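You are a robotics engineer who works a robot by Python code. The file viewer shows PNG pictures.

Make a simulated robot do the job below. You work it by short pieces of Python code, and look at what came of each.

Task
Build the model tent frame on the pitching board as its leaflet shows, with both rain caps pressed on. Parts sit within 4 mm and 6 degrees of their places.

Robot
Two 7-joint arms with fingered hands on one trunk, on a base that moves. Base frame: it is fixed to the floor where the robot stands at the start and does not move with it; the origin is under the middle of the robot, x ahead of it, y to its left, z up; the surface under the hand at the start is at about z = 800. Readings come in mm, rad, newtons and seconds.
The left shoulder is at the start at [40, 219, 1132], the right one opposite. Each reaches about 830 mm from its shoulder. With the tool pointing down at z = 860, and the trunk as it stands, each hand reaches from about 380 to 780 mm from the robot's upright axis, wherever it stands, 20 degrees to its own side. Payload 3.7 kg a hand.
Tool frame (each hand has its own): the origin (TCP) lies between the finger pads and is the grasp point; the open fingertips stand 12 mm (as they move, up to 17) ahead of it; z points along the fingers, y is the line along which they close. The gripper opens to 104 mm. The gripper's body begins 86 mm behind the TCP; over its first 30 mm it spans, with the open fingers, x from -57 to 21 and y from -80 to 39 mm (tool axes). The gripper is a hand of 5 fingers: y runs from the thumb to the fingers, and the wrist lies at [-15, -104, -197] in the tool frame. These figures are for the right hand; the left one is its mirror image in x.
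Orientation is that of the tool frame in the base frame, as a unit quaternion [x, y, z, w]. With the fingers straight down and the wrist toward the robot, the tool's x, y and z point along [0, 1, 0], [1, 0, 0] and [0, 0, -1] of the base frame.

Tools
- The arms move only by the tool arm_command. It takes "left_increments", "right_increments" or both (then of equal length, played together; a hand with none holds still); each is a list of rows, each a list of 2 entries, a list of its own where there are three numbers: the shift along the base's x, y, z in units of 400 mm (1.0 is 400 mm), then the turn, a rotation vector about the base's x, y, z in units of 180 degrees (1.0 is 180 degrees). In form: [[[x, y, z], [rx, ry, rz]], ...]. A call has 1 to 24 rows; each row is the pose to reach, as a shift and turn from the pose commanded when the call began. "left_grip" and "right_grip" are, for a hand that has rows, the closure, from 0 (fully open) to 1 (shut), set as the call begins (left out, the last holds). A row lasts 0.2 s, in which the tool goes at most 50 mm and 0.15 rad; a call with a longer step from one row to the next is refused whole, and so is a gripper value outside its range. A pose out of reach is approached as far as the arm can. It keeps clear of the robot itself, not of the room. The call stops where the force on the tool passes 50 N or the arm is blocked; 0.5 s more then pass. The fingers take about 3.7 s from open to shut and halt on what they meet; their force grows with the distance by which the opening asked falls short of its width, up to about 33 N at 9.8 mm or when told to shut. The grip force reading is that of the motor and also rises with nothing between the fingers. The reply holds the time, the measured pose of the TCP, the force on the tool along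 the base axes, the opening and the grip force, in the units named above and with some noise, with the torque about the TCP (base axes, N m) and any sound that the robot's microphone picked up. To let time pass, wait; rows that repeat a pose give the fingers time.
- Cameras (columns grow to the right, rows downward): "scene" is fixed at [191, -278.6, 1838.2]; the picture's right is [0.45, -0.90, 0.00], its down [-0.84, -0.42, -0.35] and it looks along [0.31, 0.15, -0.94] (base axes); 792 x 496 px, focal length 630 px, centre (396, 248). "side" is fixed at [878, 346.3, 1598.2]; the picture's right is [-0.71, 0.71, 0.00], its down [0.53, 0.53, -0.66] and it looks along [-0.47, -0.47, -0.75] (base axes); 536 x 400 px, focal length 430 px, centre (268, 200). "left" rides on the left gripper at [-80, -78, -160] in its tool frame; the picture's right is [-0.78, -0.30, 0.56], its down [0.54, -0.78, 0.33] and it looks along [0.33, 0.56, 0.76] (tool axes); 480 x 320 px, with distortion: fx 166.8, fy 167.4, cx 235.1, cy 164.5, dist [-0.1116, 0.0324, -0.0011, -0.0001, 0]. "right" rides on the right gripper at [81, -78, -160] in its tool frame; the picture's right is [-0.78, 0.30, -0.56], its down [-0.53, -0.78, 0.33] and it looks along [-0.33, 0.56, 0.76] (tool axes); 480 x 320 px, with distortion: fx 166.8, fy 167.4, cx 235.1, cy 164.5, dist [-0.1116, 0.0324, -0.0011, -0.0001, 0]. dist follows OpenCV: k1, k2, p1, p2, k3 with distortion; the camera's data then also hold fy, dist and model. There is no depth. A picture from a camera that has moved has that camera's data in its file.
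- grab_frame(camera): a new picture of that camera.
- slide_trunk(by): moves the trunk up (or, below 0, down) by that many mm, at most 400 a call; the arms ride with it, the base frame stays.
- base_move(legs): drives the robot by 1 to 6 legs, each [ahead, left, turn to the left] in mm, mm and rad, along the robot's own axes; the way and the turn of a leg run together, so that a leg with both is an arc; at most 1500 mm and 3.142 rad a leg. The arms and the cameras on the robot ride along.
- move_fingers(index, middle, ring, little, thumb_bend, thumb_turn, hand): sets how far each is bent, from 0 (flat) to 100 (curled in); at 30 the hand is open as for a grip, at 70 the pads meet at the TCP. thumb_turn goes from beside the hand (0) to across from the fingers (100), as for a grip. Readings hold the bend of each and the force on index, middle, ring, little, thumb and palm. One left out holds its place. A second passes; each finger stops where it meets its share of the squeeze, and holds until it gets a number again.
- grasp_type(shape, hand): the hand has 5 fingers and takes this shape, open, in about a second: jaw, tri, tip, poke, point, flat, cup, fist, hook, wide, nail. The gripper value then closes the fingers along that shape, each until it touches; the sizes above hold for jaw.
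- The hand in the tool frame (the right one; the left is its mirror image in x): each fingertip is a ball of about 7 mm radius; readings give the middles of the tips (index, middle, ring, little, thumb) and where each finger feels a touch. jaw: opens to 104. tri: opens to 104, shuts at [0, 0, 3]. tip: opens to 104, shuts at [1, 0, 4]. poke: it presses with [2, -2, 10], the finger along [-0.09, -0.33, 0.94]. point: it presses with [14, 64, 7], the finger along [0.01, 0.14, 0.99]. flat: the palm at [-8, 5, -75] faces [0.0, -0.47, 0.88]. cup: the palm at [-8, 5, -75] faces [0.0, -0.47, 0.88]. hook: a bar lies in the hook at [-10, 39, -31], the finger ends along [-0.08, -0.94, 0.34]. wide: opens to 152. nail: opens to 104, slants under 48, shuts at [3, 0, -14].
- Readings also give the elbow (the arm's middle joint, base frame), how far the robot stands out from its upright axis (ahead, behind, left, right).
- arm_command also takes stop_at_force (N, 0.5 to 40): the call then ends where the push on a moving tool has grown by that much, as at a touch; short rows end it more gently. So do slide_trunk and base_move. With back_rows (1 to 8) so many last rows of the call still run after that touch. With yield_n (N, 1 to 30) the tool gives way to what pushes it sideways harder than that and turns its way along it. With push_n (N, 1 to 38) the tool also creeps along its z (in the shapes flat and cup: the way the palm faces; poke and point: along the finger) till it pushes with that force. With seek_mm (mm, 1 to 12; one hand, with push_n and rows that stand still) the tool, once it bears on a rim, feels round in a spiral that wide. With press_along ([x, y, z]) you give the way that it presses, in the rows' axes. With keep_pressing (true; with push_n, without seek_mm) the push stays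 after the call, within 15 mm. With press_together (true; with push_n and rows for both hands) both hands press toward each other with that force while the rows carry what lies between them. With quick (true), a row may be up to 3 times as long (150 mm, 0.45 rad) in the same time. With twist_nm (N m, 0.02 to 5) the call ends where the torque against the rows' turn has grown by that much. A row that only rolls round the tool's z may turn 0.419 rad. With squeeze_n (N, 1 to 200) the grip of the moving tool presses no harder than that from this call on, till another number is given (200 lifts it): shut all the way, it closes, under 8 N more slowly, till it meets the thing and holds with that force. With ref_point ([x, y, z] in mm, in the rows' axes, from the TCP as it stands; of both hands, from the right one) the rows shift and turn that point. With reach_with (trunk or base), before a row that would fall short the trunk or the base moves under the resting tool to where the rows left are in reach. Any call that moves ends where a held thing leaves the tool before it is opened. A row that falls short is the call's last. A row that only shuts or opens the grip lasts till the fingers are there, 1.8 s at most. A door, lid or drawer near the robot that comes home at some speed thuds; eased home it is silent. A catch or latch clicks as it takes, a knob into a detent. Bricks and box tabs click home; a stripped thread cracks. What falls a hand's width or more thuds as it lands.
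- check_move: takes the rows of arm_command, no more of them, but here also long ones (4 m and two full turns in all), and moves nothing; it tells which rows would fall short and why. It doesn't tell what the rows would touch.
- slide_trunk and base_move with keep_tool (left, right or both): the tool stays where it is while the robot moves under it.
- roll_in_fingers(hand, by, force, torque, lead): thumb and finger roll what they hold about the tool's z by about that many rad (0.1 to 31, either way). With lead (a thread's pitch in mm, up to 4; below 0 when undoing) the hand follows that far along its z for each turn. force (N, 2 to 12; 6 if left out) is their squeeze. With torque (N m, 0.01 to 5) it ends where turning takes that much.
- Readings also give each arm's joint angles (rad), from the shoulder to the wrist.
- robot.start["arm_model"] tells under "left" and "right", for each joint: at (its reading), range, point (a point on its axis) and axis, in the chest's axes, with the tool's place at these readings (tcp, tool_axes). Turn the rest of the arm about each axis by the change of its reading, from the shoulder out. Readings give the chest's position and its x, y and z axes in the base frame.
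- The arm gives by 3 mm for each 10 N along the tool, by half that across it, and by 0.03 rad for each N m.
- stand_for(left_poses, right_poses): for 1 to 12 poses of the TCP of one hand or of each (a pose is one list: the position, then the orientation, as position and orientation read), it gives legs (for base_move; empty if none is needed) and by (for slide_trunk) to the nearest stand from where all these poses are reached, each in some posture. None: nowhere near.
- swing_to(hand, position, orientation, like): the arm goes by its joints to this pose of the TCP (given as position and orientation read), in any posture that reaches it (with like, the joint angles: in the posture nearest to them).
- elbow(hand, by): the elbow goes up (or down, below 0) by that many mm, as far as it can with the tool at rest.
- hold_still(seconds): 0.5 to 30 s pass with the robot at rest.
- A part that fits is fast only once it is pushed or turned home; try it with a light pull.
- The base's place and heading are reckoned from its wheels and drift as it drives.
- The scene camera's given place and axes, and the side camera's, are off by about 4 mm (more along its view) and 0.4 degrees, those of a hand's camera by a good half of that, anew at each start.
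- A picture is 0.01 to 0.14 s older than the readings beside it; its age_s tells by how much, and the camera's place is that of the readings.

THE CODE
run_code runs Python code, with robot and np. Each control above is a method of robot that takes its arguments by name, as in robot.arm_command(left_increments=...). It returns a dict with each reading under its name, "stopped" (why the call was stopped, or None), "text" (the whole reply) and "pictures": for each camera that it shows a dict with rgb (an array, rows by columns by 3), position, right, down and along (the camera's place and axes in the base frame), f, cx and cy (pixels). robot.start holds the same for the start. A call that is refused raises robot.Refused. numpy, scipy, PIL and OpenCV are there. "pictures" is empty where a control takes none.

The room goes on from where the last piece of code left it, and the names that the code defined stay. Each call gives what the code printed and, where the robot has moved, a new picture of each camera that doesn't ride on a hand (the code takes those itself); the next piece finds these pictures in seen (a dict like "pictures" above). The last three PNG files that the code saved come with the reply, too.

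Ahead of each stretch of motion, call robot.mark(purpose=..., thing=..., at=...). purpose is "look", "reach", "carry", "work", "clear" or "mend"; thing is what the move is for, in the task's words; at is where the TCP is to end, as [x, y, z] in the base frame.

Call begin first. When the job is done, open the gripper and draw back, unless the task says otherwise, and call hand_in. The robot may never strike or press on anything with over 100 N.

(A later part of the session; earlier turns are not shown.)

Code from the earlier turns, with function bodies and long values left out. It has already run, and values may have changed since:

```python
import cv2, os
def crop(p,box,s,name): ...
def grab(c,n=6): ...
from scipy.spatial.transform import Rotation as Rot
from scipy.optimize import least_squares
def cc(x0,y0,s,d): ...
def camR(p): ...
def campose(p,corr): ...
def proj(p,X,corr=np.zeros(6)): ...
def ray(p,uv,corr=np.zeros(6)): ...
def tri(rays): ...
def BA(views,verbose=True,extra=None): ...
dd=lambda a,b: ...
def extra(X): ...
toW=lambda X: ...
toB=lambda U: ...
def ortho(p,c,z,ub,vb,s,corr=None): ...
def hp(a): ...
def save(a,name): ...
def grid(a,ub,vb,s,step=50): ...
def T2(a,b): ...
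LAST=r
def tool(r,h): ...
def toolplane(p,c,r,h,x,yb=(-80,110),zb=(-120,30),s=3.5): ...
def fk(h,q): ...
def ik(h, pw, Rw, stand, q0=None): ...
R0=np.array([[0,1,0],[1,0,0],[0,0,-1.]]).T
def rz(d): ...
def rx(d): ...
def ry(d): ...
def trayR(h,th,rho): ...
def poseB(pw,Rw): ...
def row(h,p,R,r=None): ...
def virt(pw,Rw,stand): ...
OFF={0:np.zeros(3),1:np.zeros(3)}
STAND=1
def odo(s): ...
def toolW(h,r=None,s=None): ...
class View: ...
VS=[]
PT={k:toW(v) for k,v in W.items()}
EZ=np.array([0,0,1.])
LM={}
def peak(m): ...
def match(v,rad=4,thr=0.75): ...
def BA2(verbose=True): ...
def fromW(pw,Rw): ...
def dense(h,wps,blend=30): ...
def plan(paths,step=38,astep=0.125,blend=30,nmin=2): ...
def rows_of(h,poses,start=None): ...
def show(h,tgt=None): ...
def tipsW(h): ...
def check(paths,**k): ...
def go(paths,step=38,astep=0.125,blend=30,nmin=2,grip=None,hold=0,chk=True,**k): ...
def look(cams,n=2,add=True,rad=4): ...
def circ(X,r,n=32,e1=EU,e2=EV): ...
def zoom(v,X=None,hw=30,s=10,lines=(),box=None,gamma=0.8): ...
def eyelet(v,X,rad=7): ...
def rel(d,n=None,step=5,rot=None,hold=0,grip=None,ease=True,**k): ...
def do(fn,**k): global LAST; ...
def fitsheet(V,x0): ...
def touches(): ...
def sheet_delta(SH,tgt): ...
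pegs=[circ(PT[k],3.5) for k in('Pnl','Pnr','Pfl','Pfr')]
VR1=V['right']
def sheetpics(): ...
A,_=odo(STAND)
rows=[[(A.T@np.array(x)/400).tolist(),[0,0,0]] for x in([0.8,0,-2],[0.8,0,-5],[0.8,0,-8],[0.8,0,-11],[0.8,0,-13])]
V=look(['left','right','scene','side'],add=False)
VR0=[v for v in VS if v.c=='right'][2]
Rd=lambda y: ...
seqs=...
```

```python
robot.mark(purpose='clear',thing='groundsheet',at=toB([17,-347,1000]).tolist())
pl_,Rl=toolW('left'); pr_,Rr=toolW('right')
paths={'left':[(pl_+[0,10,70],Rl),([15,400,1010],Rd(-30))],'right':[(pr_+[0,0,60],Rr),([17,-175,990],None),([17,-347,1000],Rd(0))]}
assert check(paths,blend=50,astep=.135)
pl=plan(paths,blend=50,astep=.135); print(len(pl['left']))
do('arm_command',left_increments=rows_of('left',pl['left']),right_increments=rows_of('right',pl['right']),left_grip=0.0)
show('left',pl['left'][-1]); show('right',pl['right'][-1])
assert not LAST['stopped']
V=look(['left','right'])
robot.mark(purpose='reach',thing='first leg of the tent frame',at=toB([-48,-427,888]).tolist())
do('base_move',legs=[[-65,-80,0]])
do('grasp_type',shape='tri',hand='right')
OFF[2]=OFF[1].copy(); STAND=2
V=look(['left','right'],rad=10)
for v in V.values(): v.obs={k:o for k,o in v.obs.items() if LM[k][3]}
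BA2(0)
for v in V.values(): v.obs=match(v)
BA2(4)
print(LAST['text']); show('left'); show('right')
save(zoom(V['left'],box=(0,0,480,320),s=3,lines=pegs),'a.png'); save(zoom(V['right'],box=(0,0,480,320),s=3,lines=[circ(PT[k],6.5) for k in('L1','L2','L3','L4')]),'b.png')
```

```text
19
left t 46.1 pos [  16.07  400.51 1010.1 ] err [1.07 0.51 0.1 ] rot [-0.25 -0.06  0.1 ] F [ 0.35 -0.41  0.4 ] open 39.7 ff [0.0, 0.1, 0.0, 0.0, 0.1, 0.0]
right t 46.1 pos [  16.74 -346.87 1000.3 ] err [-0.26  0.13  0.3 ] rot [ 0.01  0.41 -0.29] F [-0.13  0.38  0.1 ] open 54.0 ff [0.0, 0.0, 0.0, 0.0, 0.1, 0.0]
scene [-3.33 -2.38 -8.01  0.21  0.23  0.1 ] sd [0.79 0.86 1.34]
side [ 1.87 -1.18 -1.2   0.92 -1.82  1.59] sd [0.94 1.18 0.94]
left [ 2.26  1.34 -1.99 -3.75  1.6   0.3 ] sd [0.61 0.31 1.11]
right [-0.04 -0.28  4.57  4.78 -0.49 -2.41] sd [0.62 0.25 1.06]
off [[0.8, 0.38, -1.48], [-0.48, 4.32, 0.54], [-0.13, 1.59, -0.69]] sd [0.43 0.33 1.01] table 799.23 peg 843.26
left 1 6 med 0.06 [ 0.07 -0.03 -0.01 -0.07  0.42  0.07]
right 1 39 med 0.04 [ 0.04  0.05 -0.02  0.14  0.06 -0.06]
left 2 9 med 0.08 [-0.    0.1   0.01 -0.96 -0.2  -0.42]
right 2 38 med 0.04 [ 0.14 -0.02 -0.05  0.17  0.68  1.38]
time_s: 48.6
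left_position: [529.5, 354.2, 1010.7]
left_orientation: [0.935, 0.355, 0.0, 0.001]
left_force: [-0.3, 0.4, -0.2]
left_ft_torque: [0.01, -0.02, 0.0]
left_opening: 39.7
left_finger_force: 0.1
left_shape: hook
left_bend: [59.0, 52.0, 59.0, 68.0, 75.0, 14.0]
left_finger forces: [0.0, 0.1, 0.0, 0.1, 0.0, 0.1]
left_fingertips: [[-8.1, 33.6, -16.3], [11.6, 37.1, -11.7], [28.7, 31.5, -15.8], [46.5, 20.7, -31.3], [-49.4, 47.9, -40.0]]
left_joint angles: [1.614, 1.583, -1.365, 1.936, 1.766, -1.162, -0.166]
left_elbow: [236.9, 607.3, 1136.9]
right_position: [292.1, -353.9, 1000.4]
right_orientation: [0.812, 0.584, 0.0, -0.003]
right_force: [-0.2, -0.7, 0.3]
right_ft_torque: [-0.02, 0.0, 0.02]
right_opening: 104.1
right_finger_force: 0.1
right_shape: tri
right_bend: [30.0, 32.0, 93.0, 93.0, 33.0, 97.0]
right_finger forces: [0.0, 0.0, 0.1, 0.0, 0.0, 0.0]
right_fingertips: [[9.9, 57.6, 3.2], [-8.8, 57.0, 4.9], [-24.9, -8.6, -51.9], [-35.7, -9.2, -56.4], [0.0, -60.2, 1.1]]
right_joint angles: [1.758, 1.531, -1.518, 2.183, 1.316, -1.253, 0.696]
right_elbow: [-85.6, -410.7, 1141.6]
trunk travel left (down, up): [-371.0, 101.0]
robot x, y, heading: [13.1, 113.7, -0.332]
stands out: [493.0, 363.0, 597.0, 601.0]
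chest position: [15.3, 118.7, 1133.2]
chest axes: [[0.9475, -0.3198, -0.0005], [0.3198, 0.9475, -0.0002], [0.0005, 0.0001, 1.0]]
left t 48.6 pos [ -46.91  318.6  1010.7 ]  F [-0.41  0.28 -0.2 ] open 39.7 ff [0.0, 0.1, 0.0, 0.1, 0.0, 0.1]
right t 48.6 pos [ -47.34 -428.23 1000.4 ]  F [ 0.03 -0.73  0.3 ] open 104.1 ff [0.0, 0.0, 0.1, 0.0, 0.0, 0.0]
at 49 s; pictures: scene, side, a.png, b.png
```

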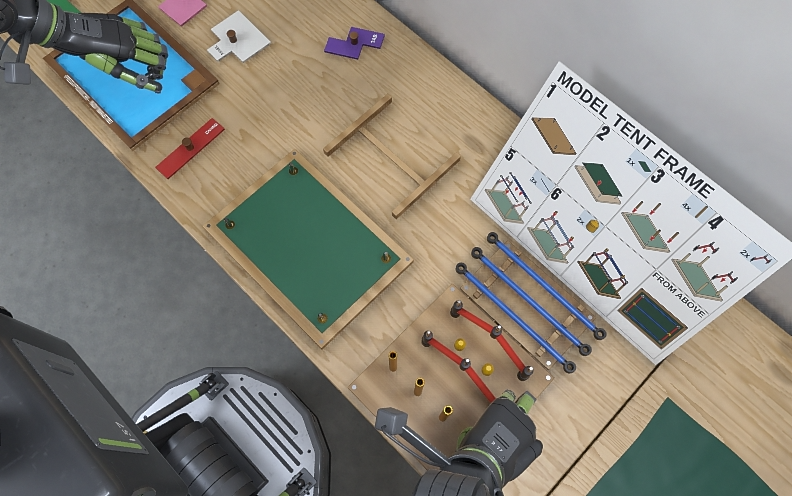

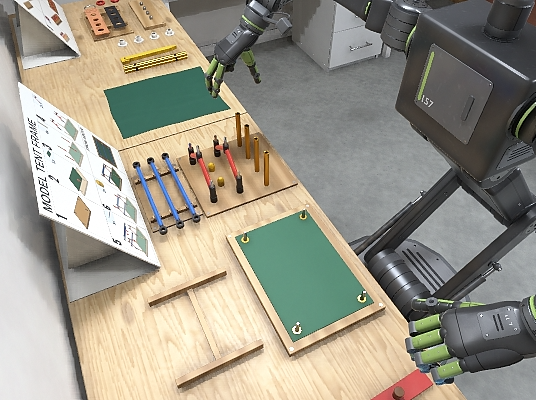

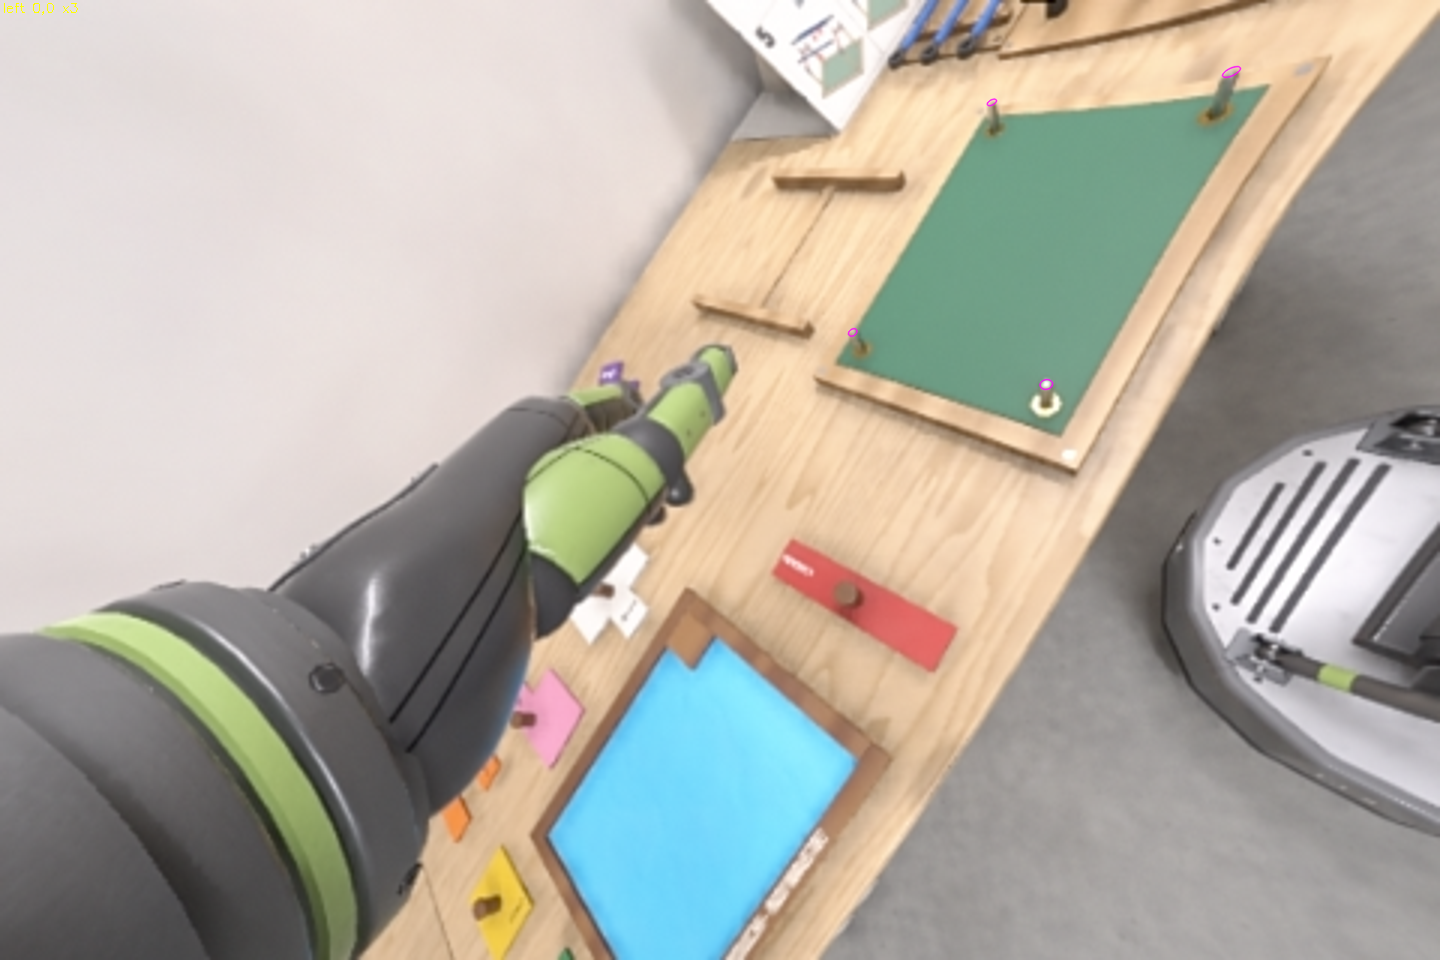

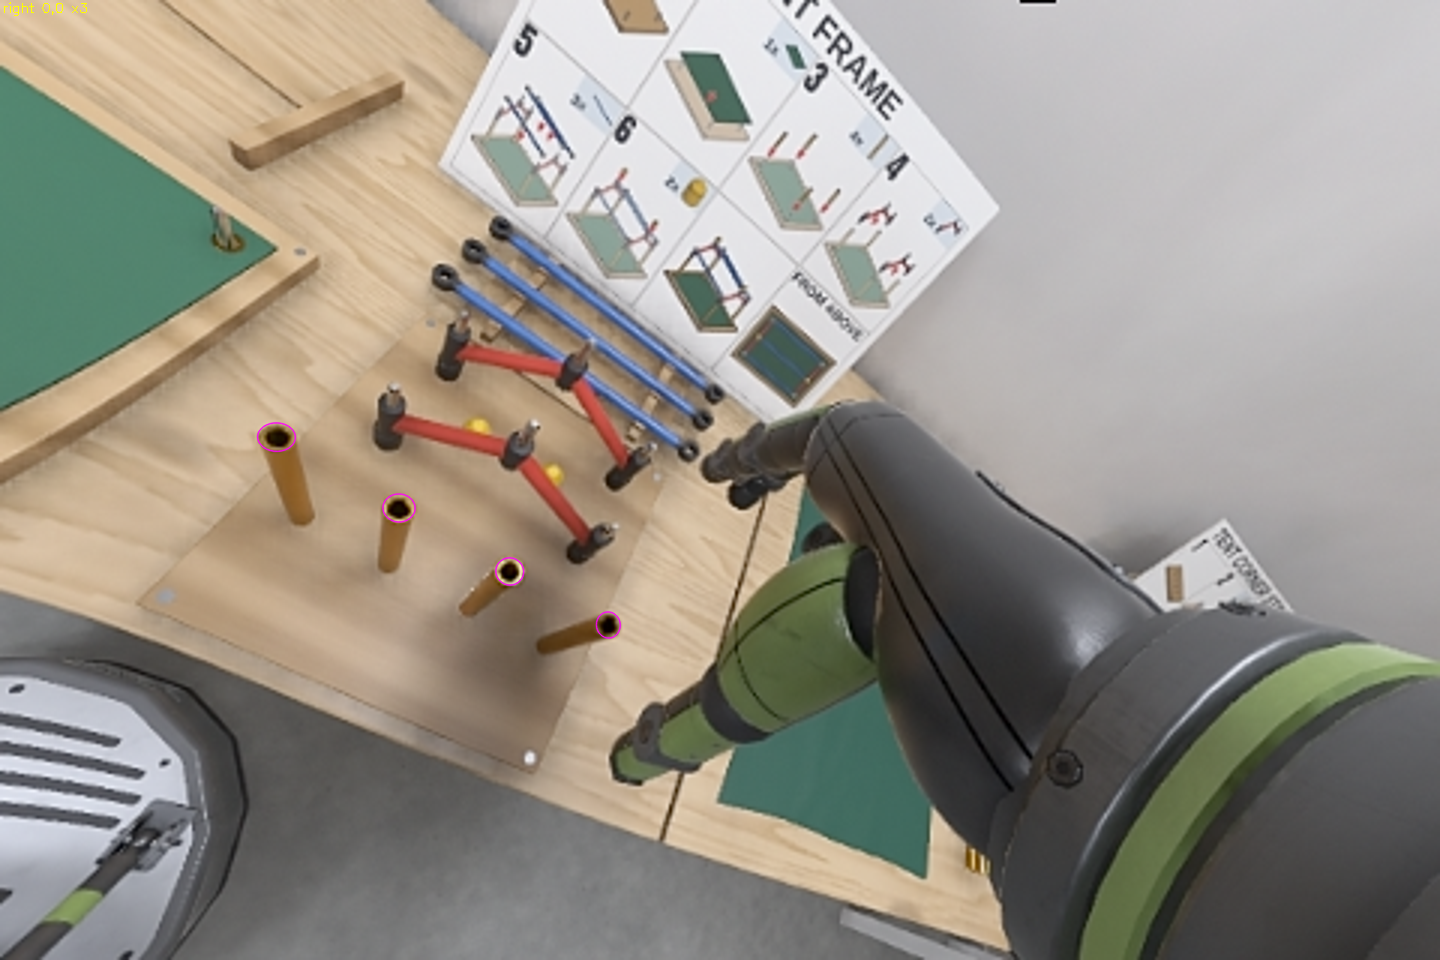

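```python
V['right'].obs.update(cc(0,0,3,dict(L1=(277,437),L2=(399,508),L3=(510,572),L4=(608,625))))
V['left'].obs.update(cc(0,0,3,dict(Pnl=(1046,385),Bnl=(1069,454))))
BA2(2)
for k in('L1','L2','L3','L4'): print(k,PT[k])
h='right'
L=PT['L4']
go({h:[([L[0]-1.7,L[1],945],Rd(0)),([L[0]-1.7,L[1],890],Rd(0))]},step=14,grip=0.7)
print(LAST['right_fingertips'],tipsW(h)-L)
V=look(['right','side'])
save(np.hstack([zoom(V['right'],box=(130,130,310,290),s=5,lines=[circ(L,6)]),zoom(V['side'],L,40,10)]),'a.png')
```

```text
scene [-3.35 -2.3  -7.99  0.29  0.26  0.12] sd [0.78 0.85 1.33]
side [ 1.83 -1.2  -1.18  0.89 -1.8   1.62] sd [0.93 1.17 0.93]
left [ 2.29  1.34 -2.   -3.71  1.52  0.34] sd [0.6  0.31 1.11]
right [-0.04 -0.3   4.58  4.7  -0.5  -2.36] sd [0.61 0.25 1.05]
off [[0.77, 0.37, -1.38], [-0.5, 4.32, 0.66], [-0.19, 1.61, -0.44]] sd [0.42 0.31 0.97] table 799.22 peg 843.22
left 2 10 med 0.09 [-0.    0.1   0.   -0.96 -0.21 -0.4 ]
right 2 42 med 0.04 [ 0.15 -0.03 -0.05  0.09  0.7   1.42]
L1 [ -48.07 -260.88  918.14]
L2 [ -47.93 -316.73  918.16]
L3 [ -48.2  -372.84  918.1 ]
L4 [ -48.01 -428.16  917.99]
right t 51.1 pos [ -49.85 -428.45  889.8 ] err [-0.15 -0.29 -0.2 ] rot [-0.13 -0.19 -0.2 ] F [0.79 0.16 0.2 ] open 30.0 ff [0.1, 0.0, 0.0, 0.0, 0.0, 0.0]
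[[8.4, 21.4, 4.8], [-8.9, 23.0, 3.8], [-24.8, -7.2, -55.0], [-35.3, -8.5, -61.3], [-0.2, -23.9, 2.5]] [[ 19.6    8.02 -32.94]
 [ 21.13  -9.28 -31.89]
 [ -9.31 -24.94  26.85]
 [-10.67 -35.42  33.17]
 [-25.74  -0.42 -30.77]]
at 51 s; pictures: scene, side, a.png
```

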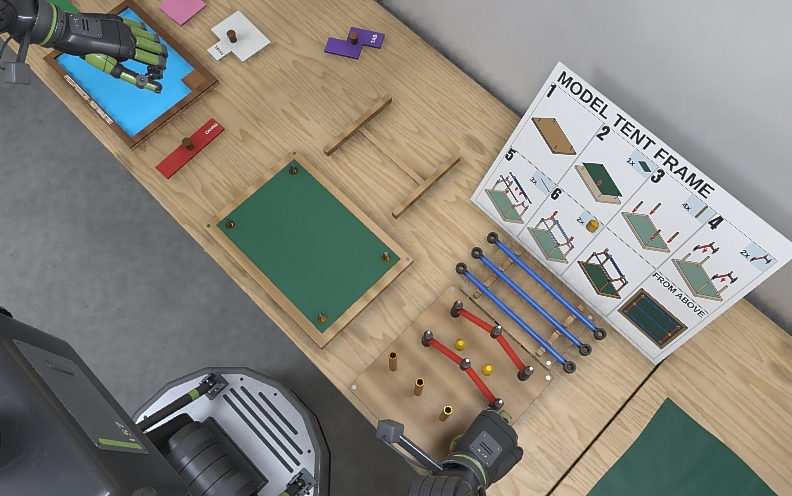

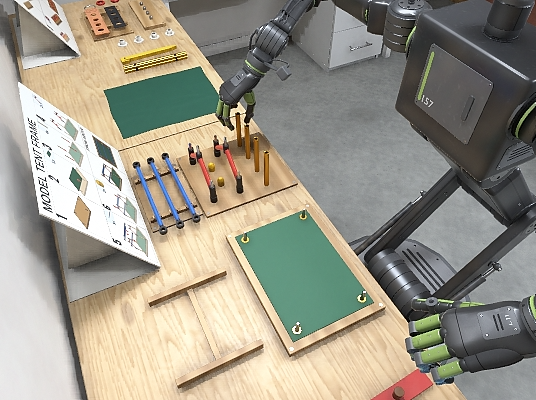

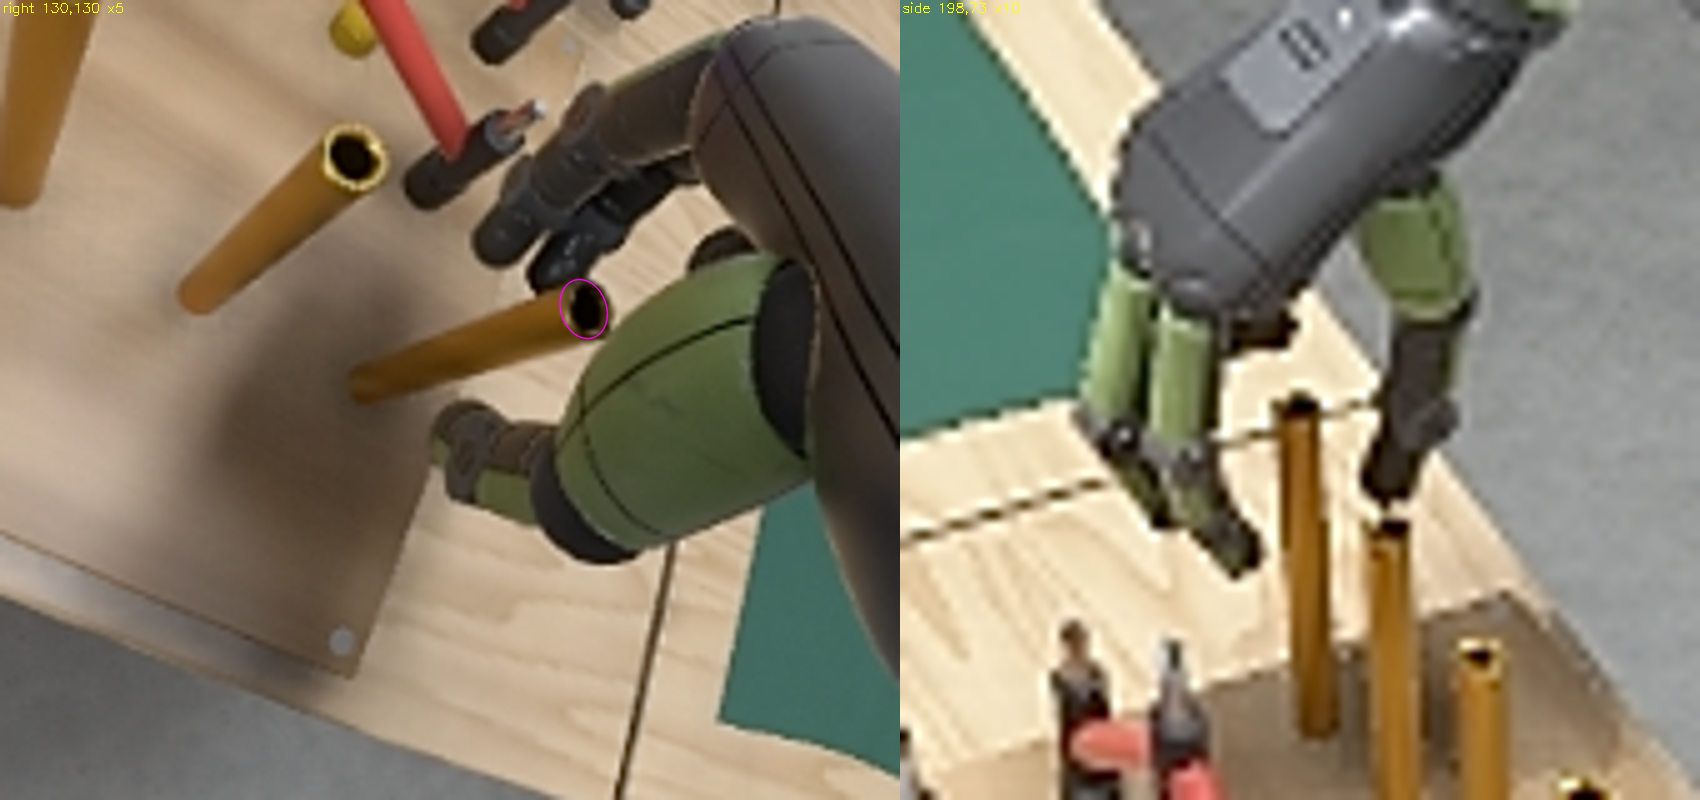

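```python
rel({h:[1,0.3,0]},n=1,hold=5,grip=1.0,squeeze_n=10)
touches(); print(LAST['right_fingertips'],LAST['right_finger_force'])
V=look(['right','side'],add=False)
save(np.hstack([zoom(V['right'],box=(130,130,310,290),s=5,lines=[circ(L,6)]),zoom(V['side'],L,40,10,lines=[circ(L,6)])]),'a.png')
```

```text
right t 53.8 pos [ -48.37 -428.48  889.8 ]  F [-0.02 -0.47 -0.22] open 5.5 ff [2.5, 4.8, 0.1, 0.1, 5.1, 0.0]
['right_touch: [[4.0, 3.6, 2.9], [-5.6, 5.2, 4.0], -, -, [-0.3, -6.0, 3.0]]']
[[9.0, 5.1, 3.6], [-9.0, 7.9, 3.7], [-24.8, -5.9, -65.0], [-37.3, -5.3, -70.3], [0.3, -12.2, 2.1]] 6.9
at 54 s; pictures: scene, side, a.png
```

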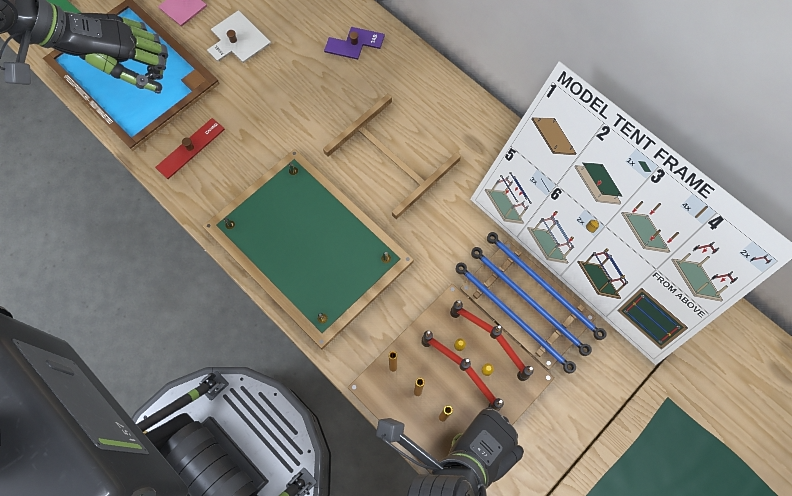

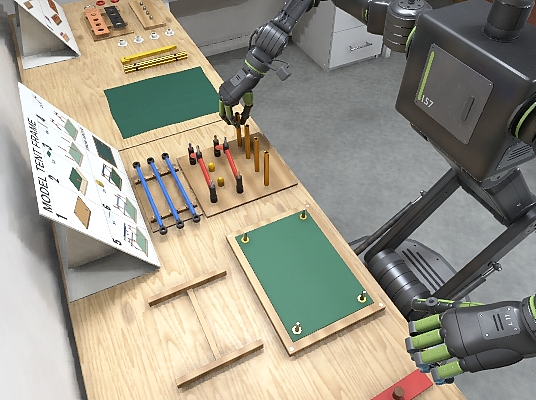

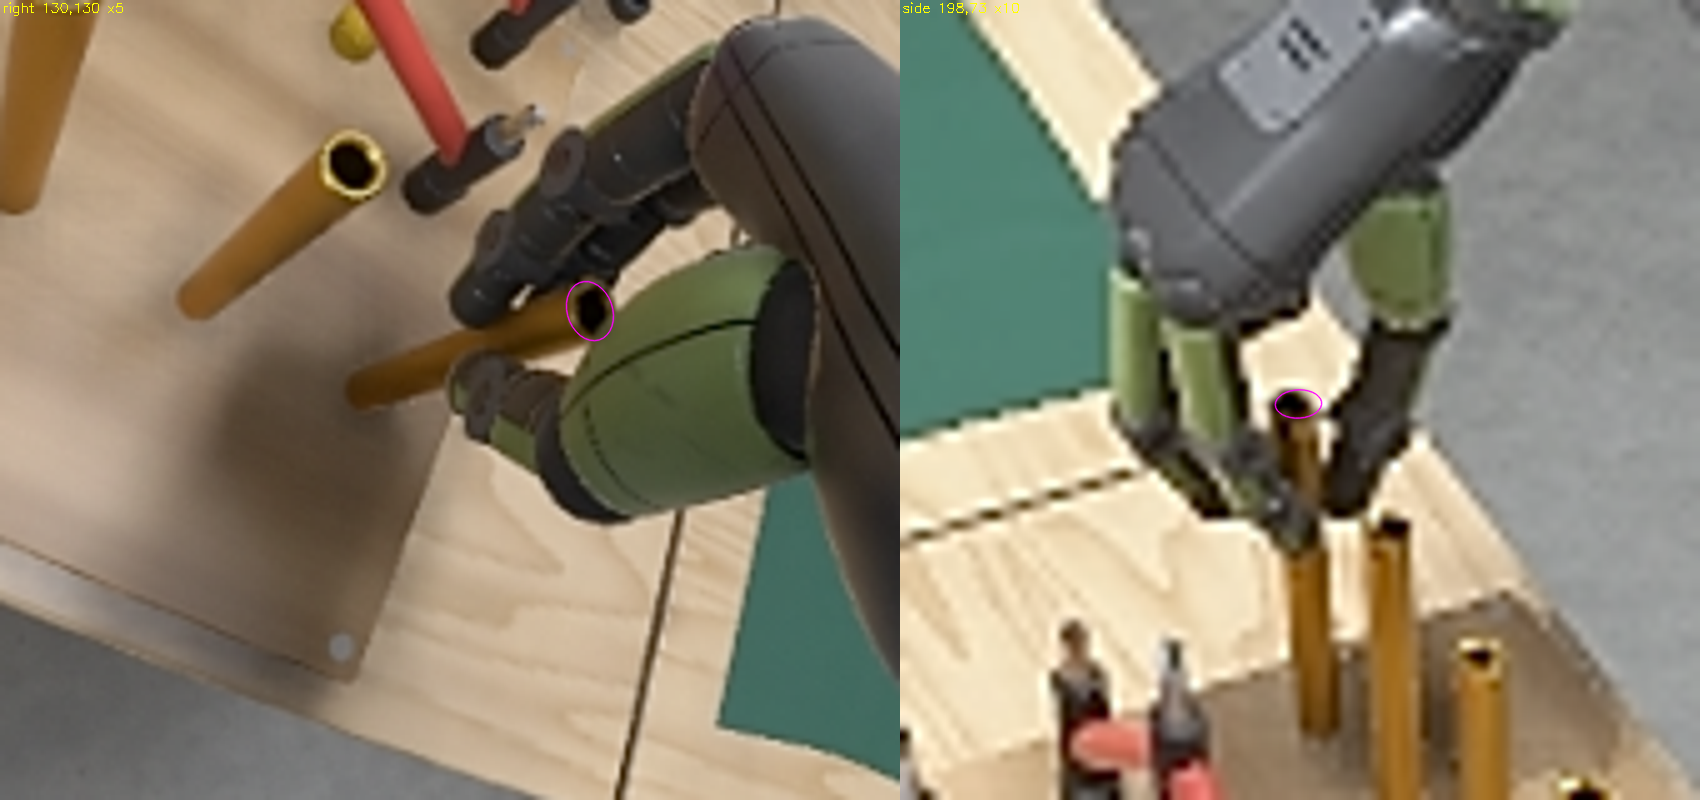

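```python
from scipy.ndimage import map_coordinates, gaussian_filter1d as gf1
FEAT={'orange':np.array([1,0.1,-1.55]),'red':np.array([1,-1.2,0]),'blue':np.array([-1,0,1.])}
def cyl_edges(v,A,B,r,col,srch=5,n=12,thr=12):
    F=(v.rgb@FEAT[col]); out=[]; t,_=v.pose(); ax=(B-A)/np.linalg.norm(B-A)
    for s in np.linspace(0,1,n):
        X=A+(B-A)*s; nrm=np.cross(ax,X-t); nrm/=np.linalg.norm(nrm)
        o=np.arange(-(r+srch+4),r+srch+4.01,0.2); uv=v.proj(X+o[:,None]*nrm)-0.5
        if uv.min()<1 or uv[:,0].max()>F.shape[1]-2 or uv[:,1].max()>F.shape[0]-2: continue
        f=cv2.remap(F.astype(np.float32),uv[None,:,0].astype(np.float32),uv[None,:,1].astype(np.float32),cv2.INTER_CUBIC)[0]
        g=gf1(f,4,order=1)/0.2; k=int(round(r/0.2))
        sc=np.sqrt(np.clip(g[:-2*k],0,None)*np.clip(-g[2*k:],0,None)); oc=o[k:-k]; sc[abs(oc)>srch]=0; i=int(np.argmax(sc))
        if sc[i]<thr*0.5 or abs(oc[i])>srch-0.3: continue
        def cen(j,sg):
            a=max(0,j-13); w=np.clip(sg*g[a:j+14],0,None); w=np.clip(w-0.5*w.max(),0,None); return (o[a:j+14]*w).sum()/w.sum()
        e0,e1=cen(i,1),cen(i+2*k,-1)
        if abs((e1-e0)/2-r)>1.0: continue
        P_=X+nrm*(e0+e1)/2; d=P_-t; out.append((t,d/np.linalg.norm(d),s,(e1-e0)/2))
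    return out
def linedist(A,ax,t,d):
    n=np.cross(ax,d); return (A-t)@n/np.linalg.norm(n)
def fitleg(V,bot,top,rng={'right':(6,55),'side':(5,65),'left':(5,65),'scene':(5,60)},grip=None,srch=(9,4,2.5)):
    x=np.r_[bot[:2],top[:2]]; x0=x.copy()
    un=lambda x:(np.r_[x[:2],bot[2]],(np.r_[x[2:],top[2]]-np.r_[x[:2],bot[2]])/np.linalg.norm(np.r_[x[2:],top[2]]-np.r_[x[:2],bot[2]]))
    for sr in srch:
        A,ax=un(x); E={c:cyl_edges(v,A+ax*rng[c][0],A+ax*rng[c][1],6.0,'orange',sr) for c,v in V.items() if c in rng}
        def f(x):
            A,ax=un(x); r=[linedist(A,ax,e[0],e[1])/(0.4 if c!='left' else 0.8) for c in E for e in E[c]]
            if grip is not None: r+=list((A+ax*(grip[2]-A[2])/ax[2]-grip)[:2]/0.7)
            return np.r_[r,(x-x0)/20]
        x=least_squares(f,x,loss='soft_l1').x
    A,ax=un(x)
    print({c:(len(E[c]),round(float(np.median([linedist(A,ax,e[0],e[1]) for e in E[c]])),2),round(float(np.median([e[3] for e in E[c]])),1)) for c in E if E[c]})
    print('bottom',A,'lean deg',np.degrees(ax[:2])); return A,ax
def tube(A,ax,L=110,r=6): return [circ(A,r),circ(A+ax*L,r),[A,A+ax*L]]
def seeleg(peg,dz=82.5,guess=None):
    global V
    V=look(['right','side','left','scene'],add=False); p,R=toolW(h)
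    b,a_=guess or (np.array([0,0.5,dz]),np.array([0,0,-1.]))
    A,ax=fitleg(V,p+R@b,p+R@(b+110*a_),grip=p+R@[0,0.3,3])
    print('in tool',R.T@(A-p))
    ln=tube(A,ax)+[circ(peg,3.5)]
    save(np.vstack([np.hstack([zoom(V['right'],A+20*EZ,45,8,ln),zoom(V['side'],A+20*EZ,36,10,ln)]),np.hstack([zoom(V['left'],A+20*EZ,36,10,ln),zoom(V['scene'],A+20*EZ,36,10,ln)])]),'a.png')
    return A,ax
PEG={k:np.array([u,v,843.3]) for k,u,v in(('fl',75,120),('fr',75,-120),('nl',-75,120),('nr',-75,-120))}
def carry(slow,wps,sstep=9,**k):
    # a slow straight lift flows into the carry, in one call where it fits
    p,R=toolW(h); n=int(np.ceil(slow/sstep)); pre=[(p+EZ*slow*((i+1)/n)**1.35,R) for i in range(n)]
    global LAST
    keep=LAST; pb,Rb=fromW(*pre[-1]); LAST=dict(keep); LAST[h+'_position']=pb
    try: ps=pre+plan({h:wps},**k)[h]
    finally: LAST=keep
    idx=np.unique(np.linspace(0,len(ps)-1,min(24,len(ps))).round().astype(int))
    t=robot.check_move(right_increments=rows_of(h,[ps[i] for i in idx]))['text']; assert t.startswith('every row'),t
    parts=[ps] if len(ps)<=24 else [ps[:max(n,len(ps)-24)],ps[max(n,len(ps)-24):]]
    st=None
    for pt in parts:
        do('arm_command',right_increments=rows_of(h,pt,st)); st=fromW(*pt[-1])
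        if LAST['stopped']: break
    show(h,ps[-1]); return not LAST['stopped']
robot.mark(purpose='carry',thing='first leg of the tent frame',at=toB([75,120,900]).tolist())
p,R=toolW(h)
carry(36,[([p[0],p[1],1045],R),([-10,-230,1035],None),([75,120,965],Rd(12)),([75,120,940],Rd(12))],step=45,blend=35)
touches()
A,ax=seeleg(PEG['fl'])
```

```text
right t 58.7 pos [ 75.08 121.17 939.4 ] err [ 0.08  1.17 -0.6 ] rot [-0.04  0.16 -0.13] F [-0.35 -0.54  0.5 ] open 6.3 ff [2.7, 6.5, 0.1, 0.0, 6.3, 0.0]
['right_touch: [[3.9, 2.0, 3.0], [-5.8, 4.2, 3.6], -, -, [-0.1, -5.7, 2.1]]']
{'right': (11, 0.02, 5.8), 'side': (8, -0.2, 6.2), 'left': (11, 0.07, 5.7), 'scene': (12, -0.12, 5.8)}
bottom [ 68.58 121.87 856.9 ] lean deg [ 3.79 -0.74]
in tool [ 2.03 -5.98 82.52]
at 59 s; pictures: scene, side, a.png
```

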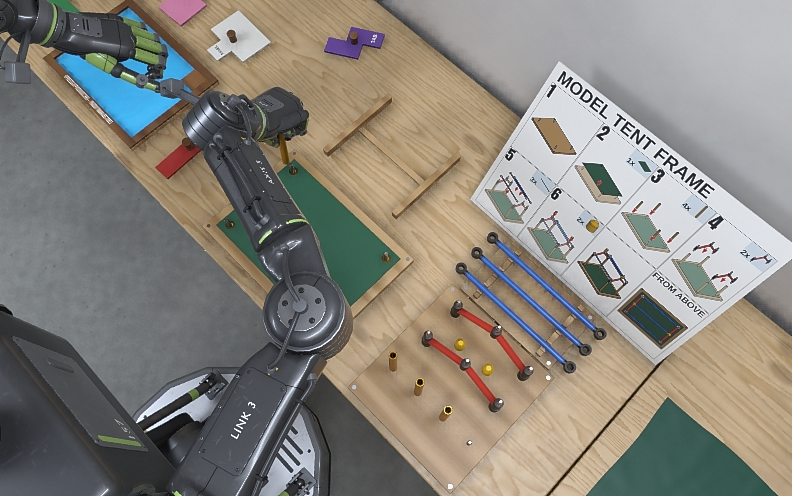

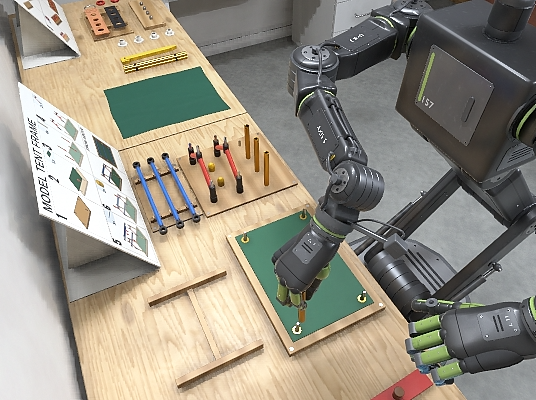

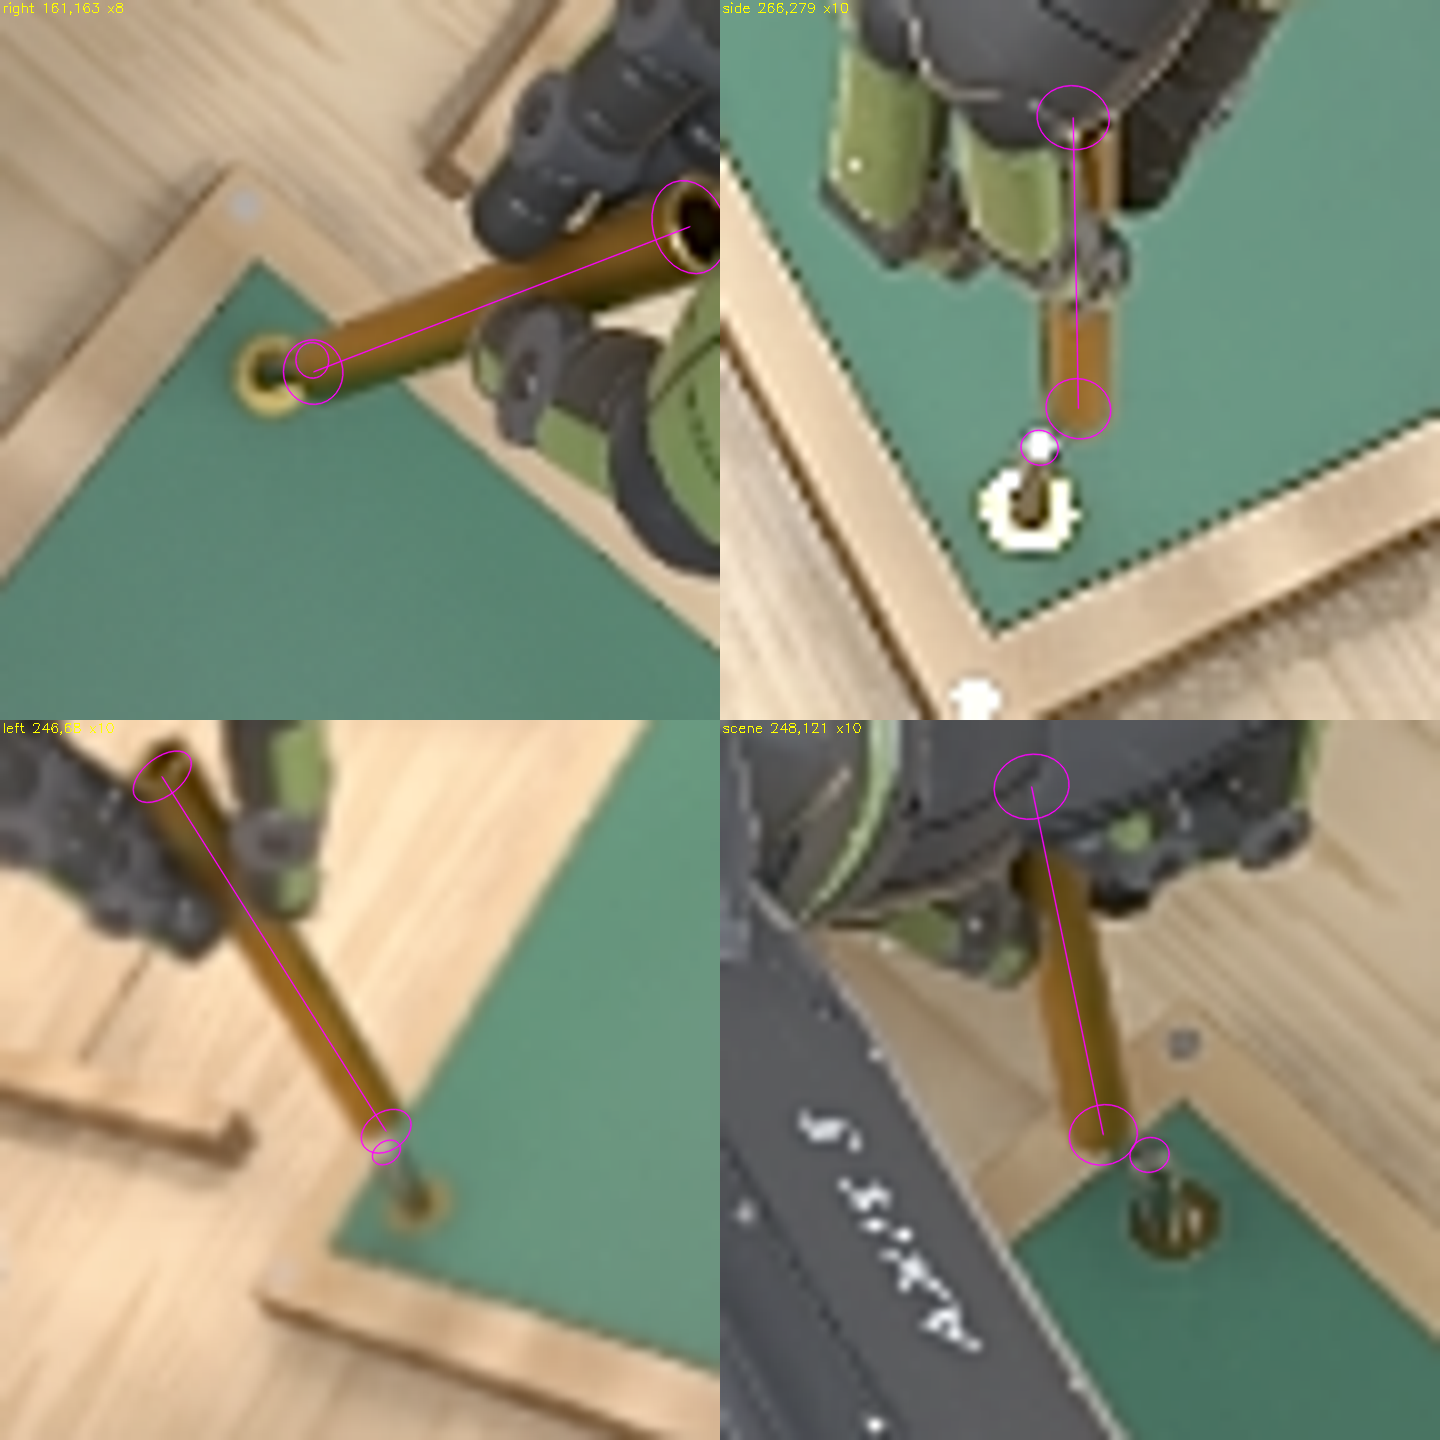

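```python
def align(A,ax,tgt,n=3,**k):
    rv=np.cross(ax,EZ); Rm=Rot.from_rotvec(rv); p,R=toolW(h)
    g=(R.T@(A-p),R.T@ax)
    rel({h:Rm.apply(p-A)+tgt-p},n=n,rot={h:np.degrees(rv)},**k); return g
A=A+ax*1.3
g=align(A,ax,PEG['fl']+4*EZ)
A,ax=seeleg(PEG['fl'],guess=g)
```

```text
right t 59.8 pos [ 77.04 120.35 929.3 ]  F [ 0.19  0.38 -0.3 ] open 5.7 ff [4.5, 8.0, 0.0, 0.0, 7.8, 0.0]
{'right': (10, -0.19, 6.0), 'side': (10, -0.21, 6.1), 'left': (11, 0.81, 5.7), 'scene': (12, -0.16, 5.9)}
bottom [ 76.5  117.9  847.85] lean deg [0.45 1.57]
in tool [-0.13 -5.65 81.29]
at 60 s; pictures: scene, side, a.png
```

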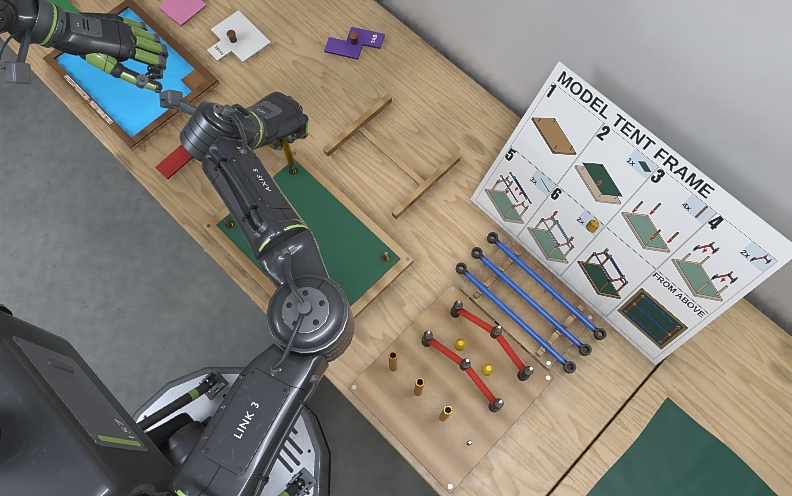

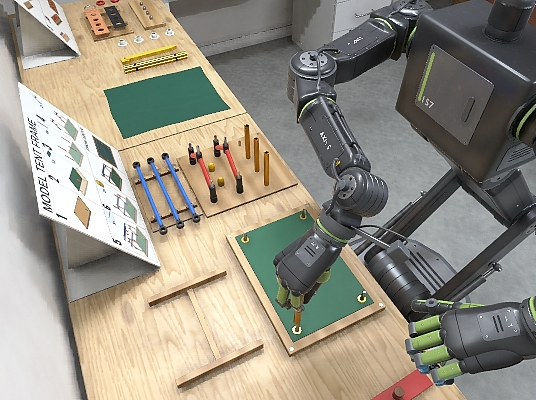

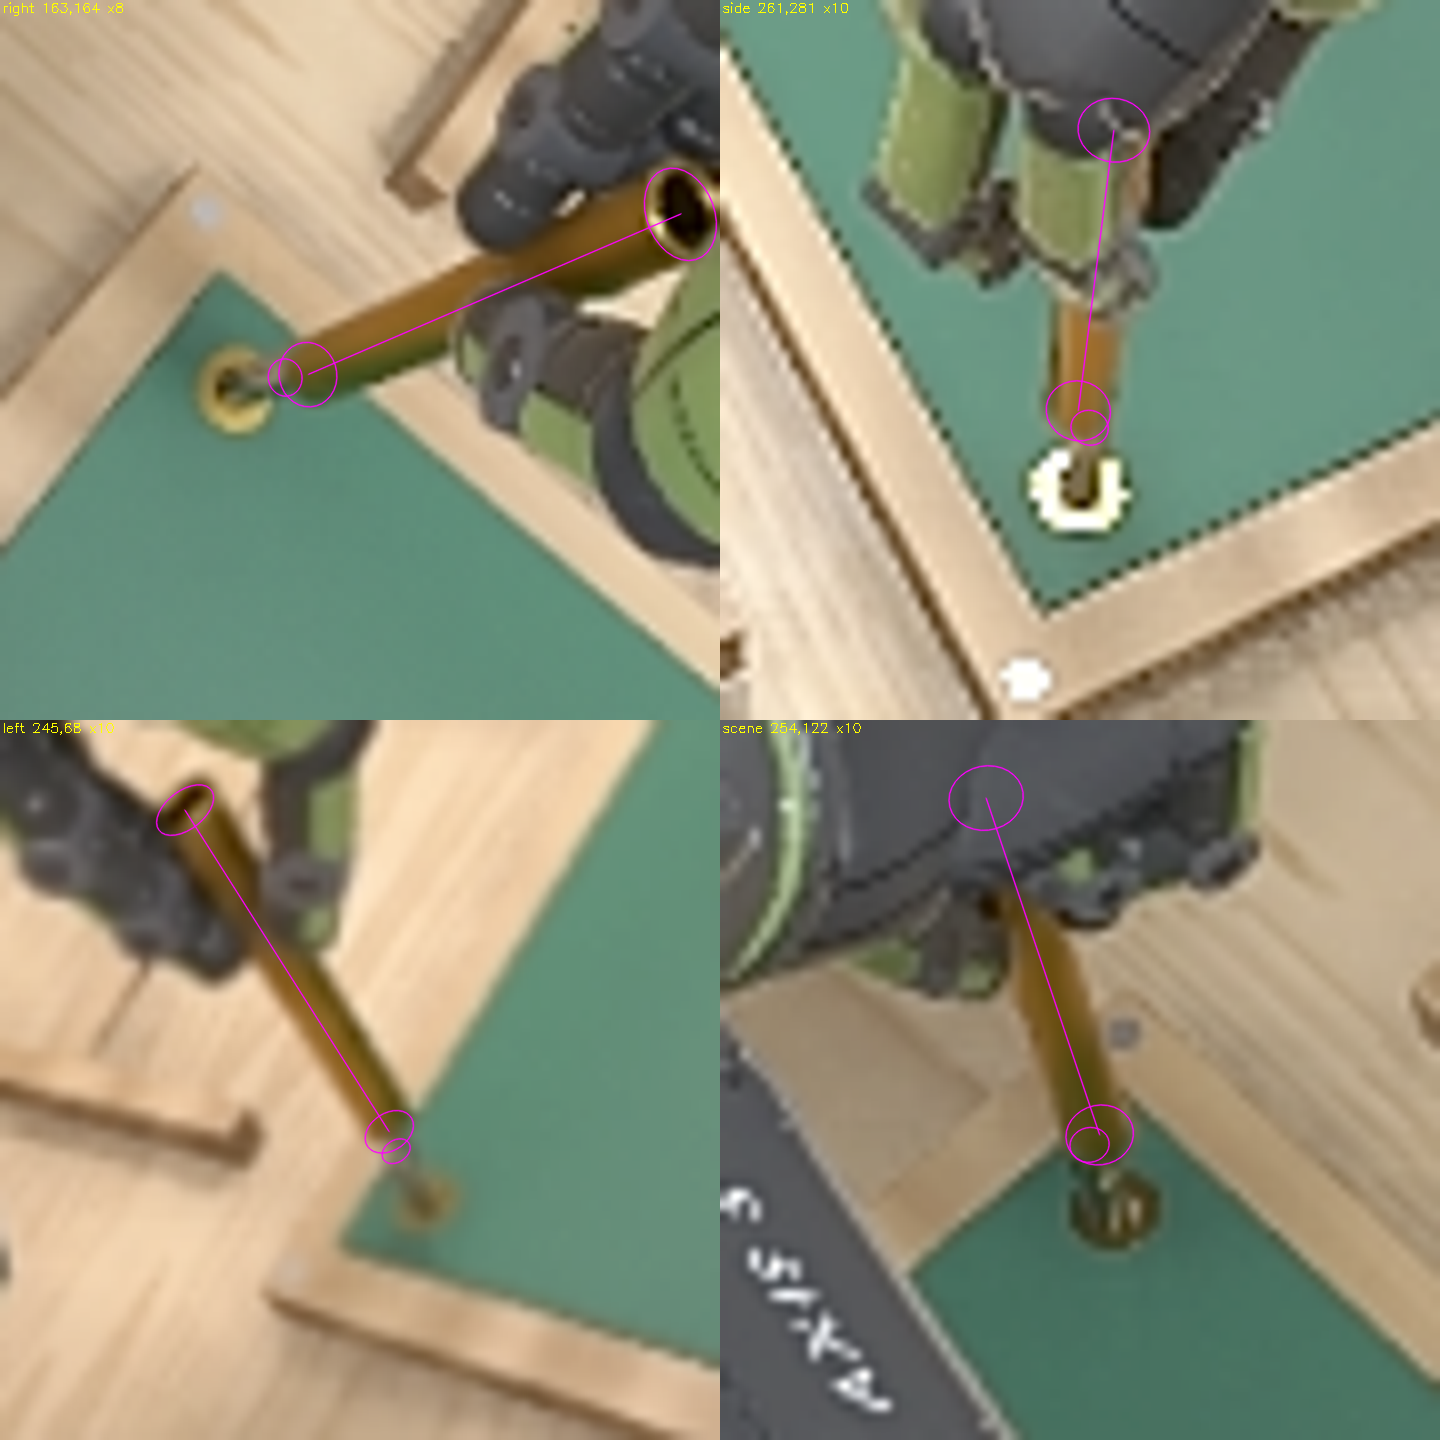

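```python
def relrows(pts,grip=None,rots=None,**k):
    A_,_=odo(STAND); rows=[[(A_.T@np.array(x,float)/400).tolist(),[0,0,0] if rots is None else (A_.T@np.array(rots[i],float)/180).tolist()] for i,x in enumerate(pts)]
    if grip is not None: k['right_grip']=float(grip)
    do('arm_command',right_increments=rows,**k); show(h); return not LAST['stopped']
e=PEG['fl']-A
relrows([[e[0],e[1],z] for z in(-0.5,-2,-5,-8,-12,-17,-22,-26,-29,-30.5)],stop_at_force=3)
touches()
A,ax=seeleg(PEG['fl'],guess=g)
```

```text
right t 62.2 pos [ 75.08 122.43 898.8 ]  F [-0.32 -0.32  1.6 ] open 4.1 ff [3.9, 8.1, 0.0, 0.1, 6.2, 0.1]
['right_touch: [[4.3, 3.9, 3.5], [-5.0, 5.2, 4.6], -, -, [-0.5, -5.4, 3.2]]']
{'right': (11, -0.11, 6.1), 'side': (9, -0.05, 6.1), 'left': (12, 0.55, 5.7), 'scene': (11, -0.09, 6.1)}
bottom [ 75.03 120.39 817.35] lean deg [0.58 1.2 ]
in tool [ 0.05 -5.2  81.31]
at 62 s; pictures: scene, side, a.png
```

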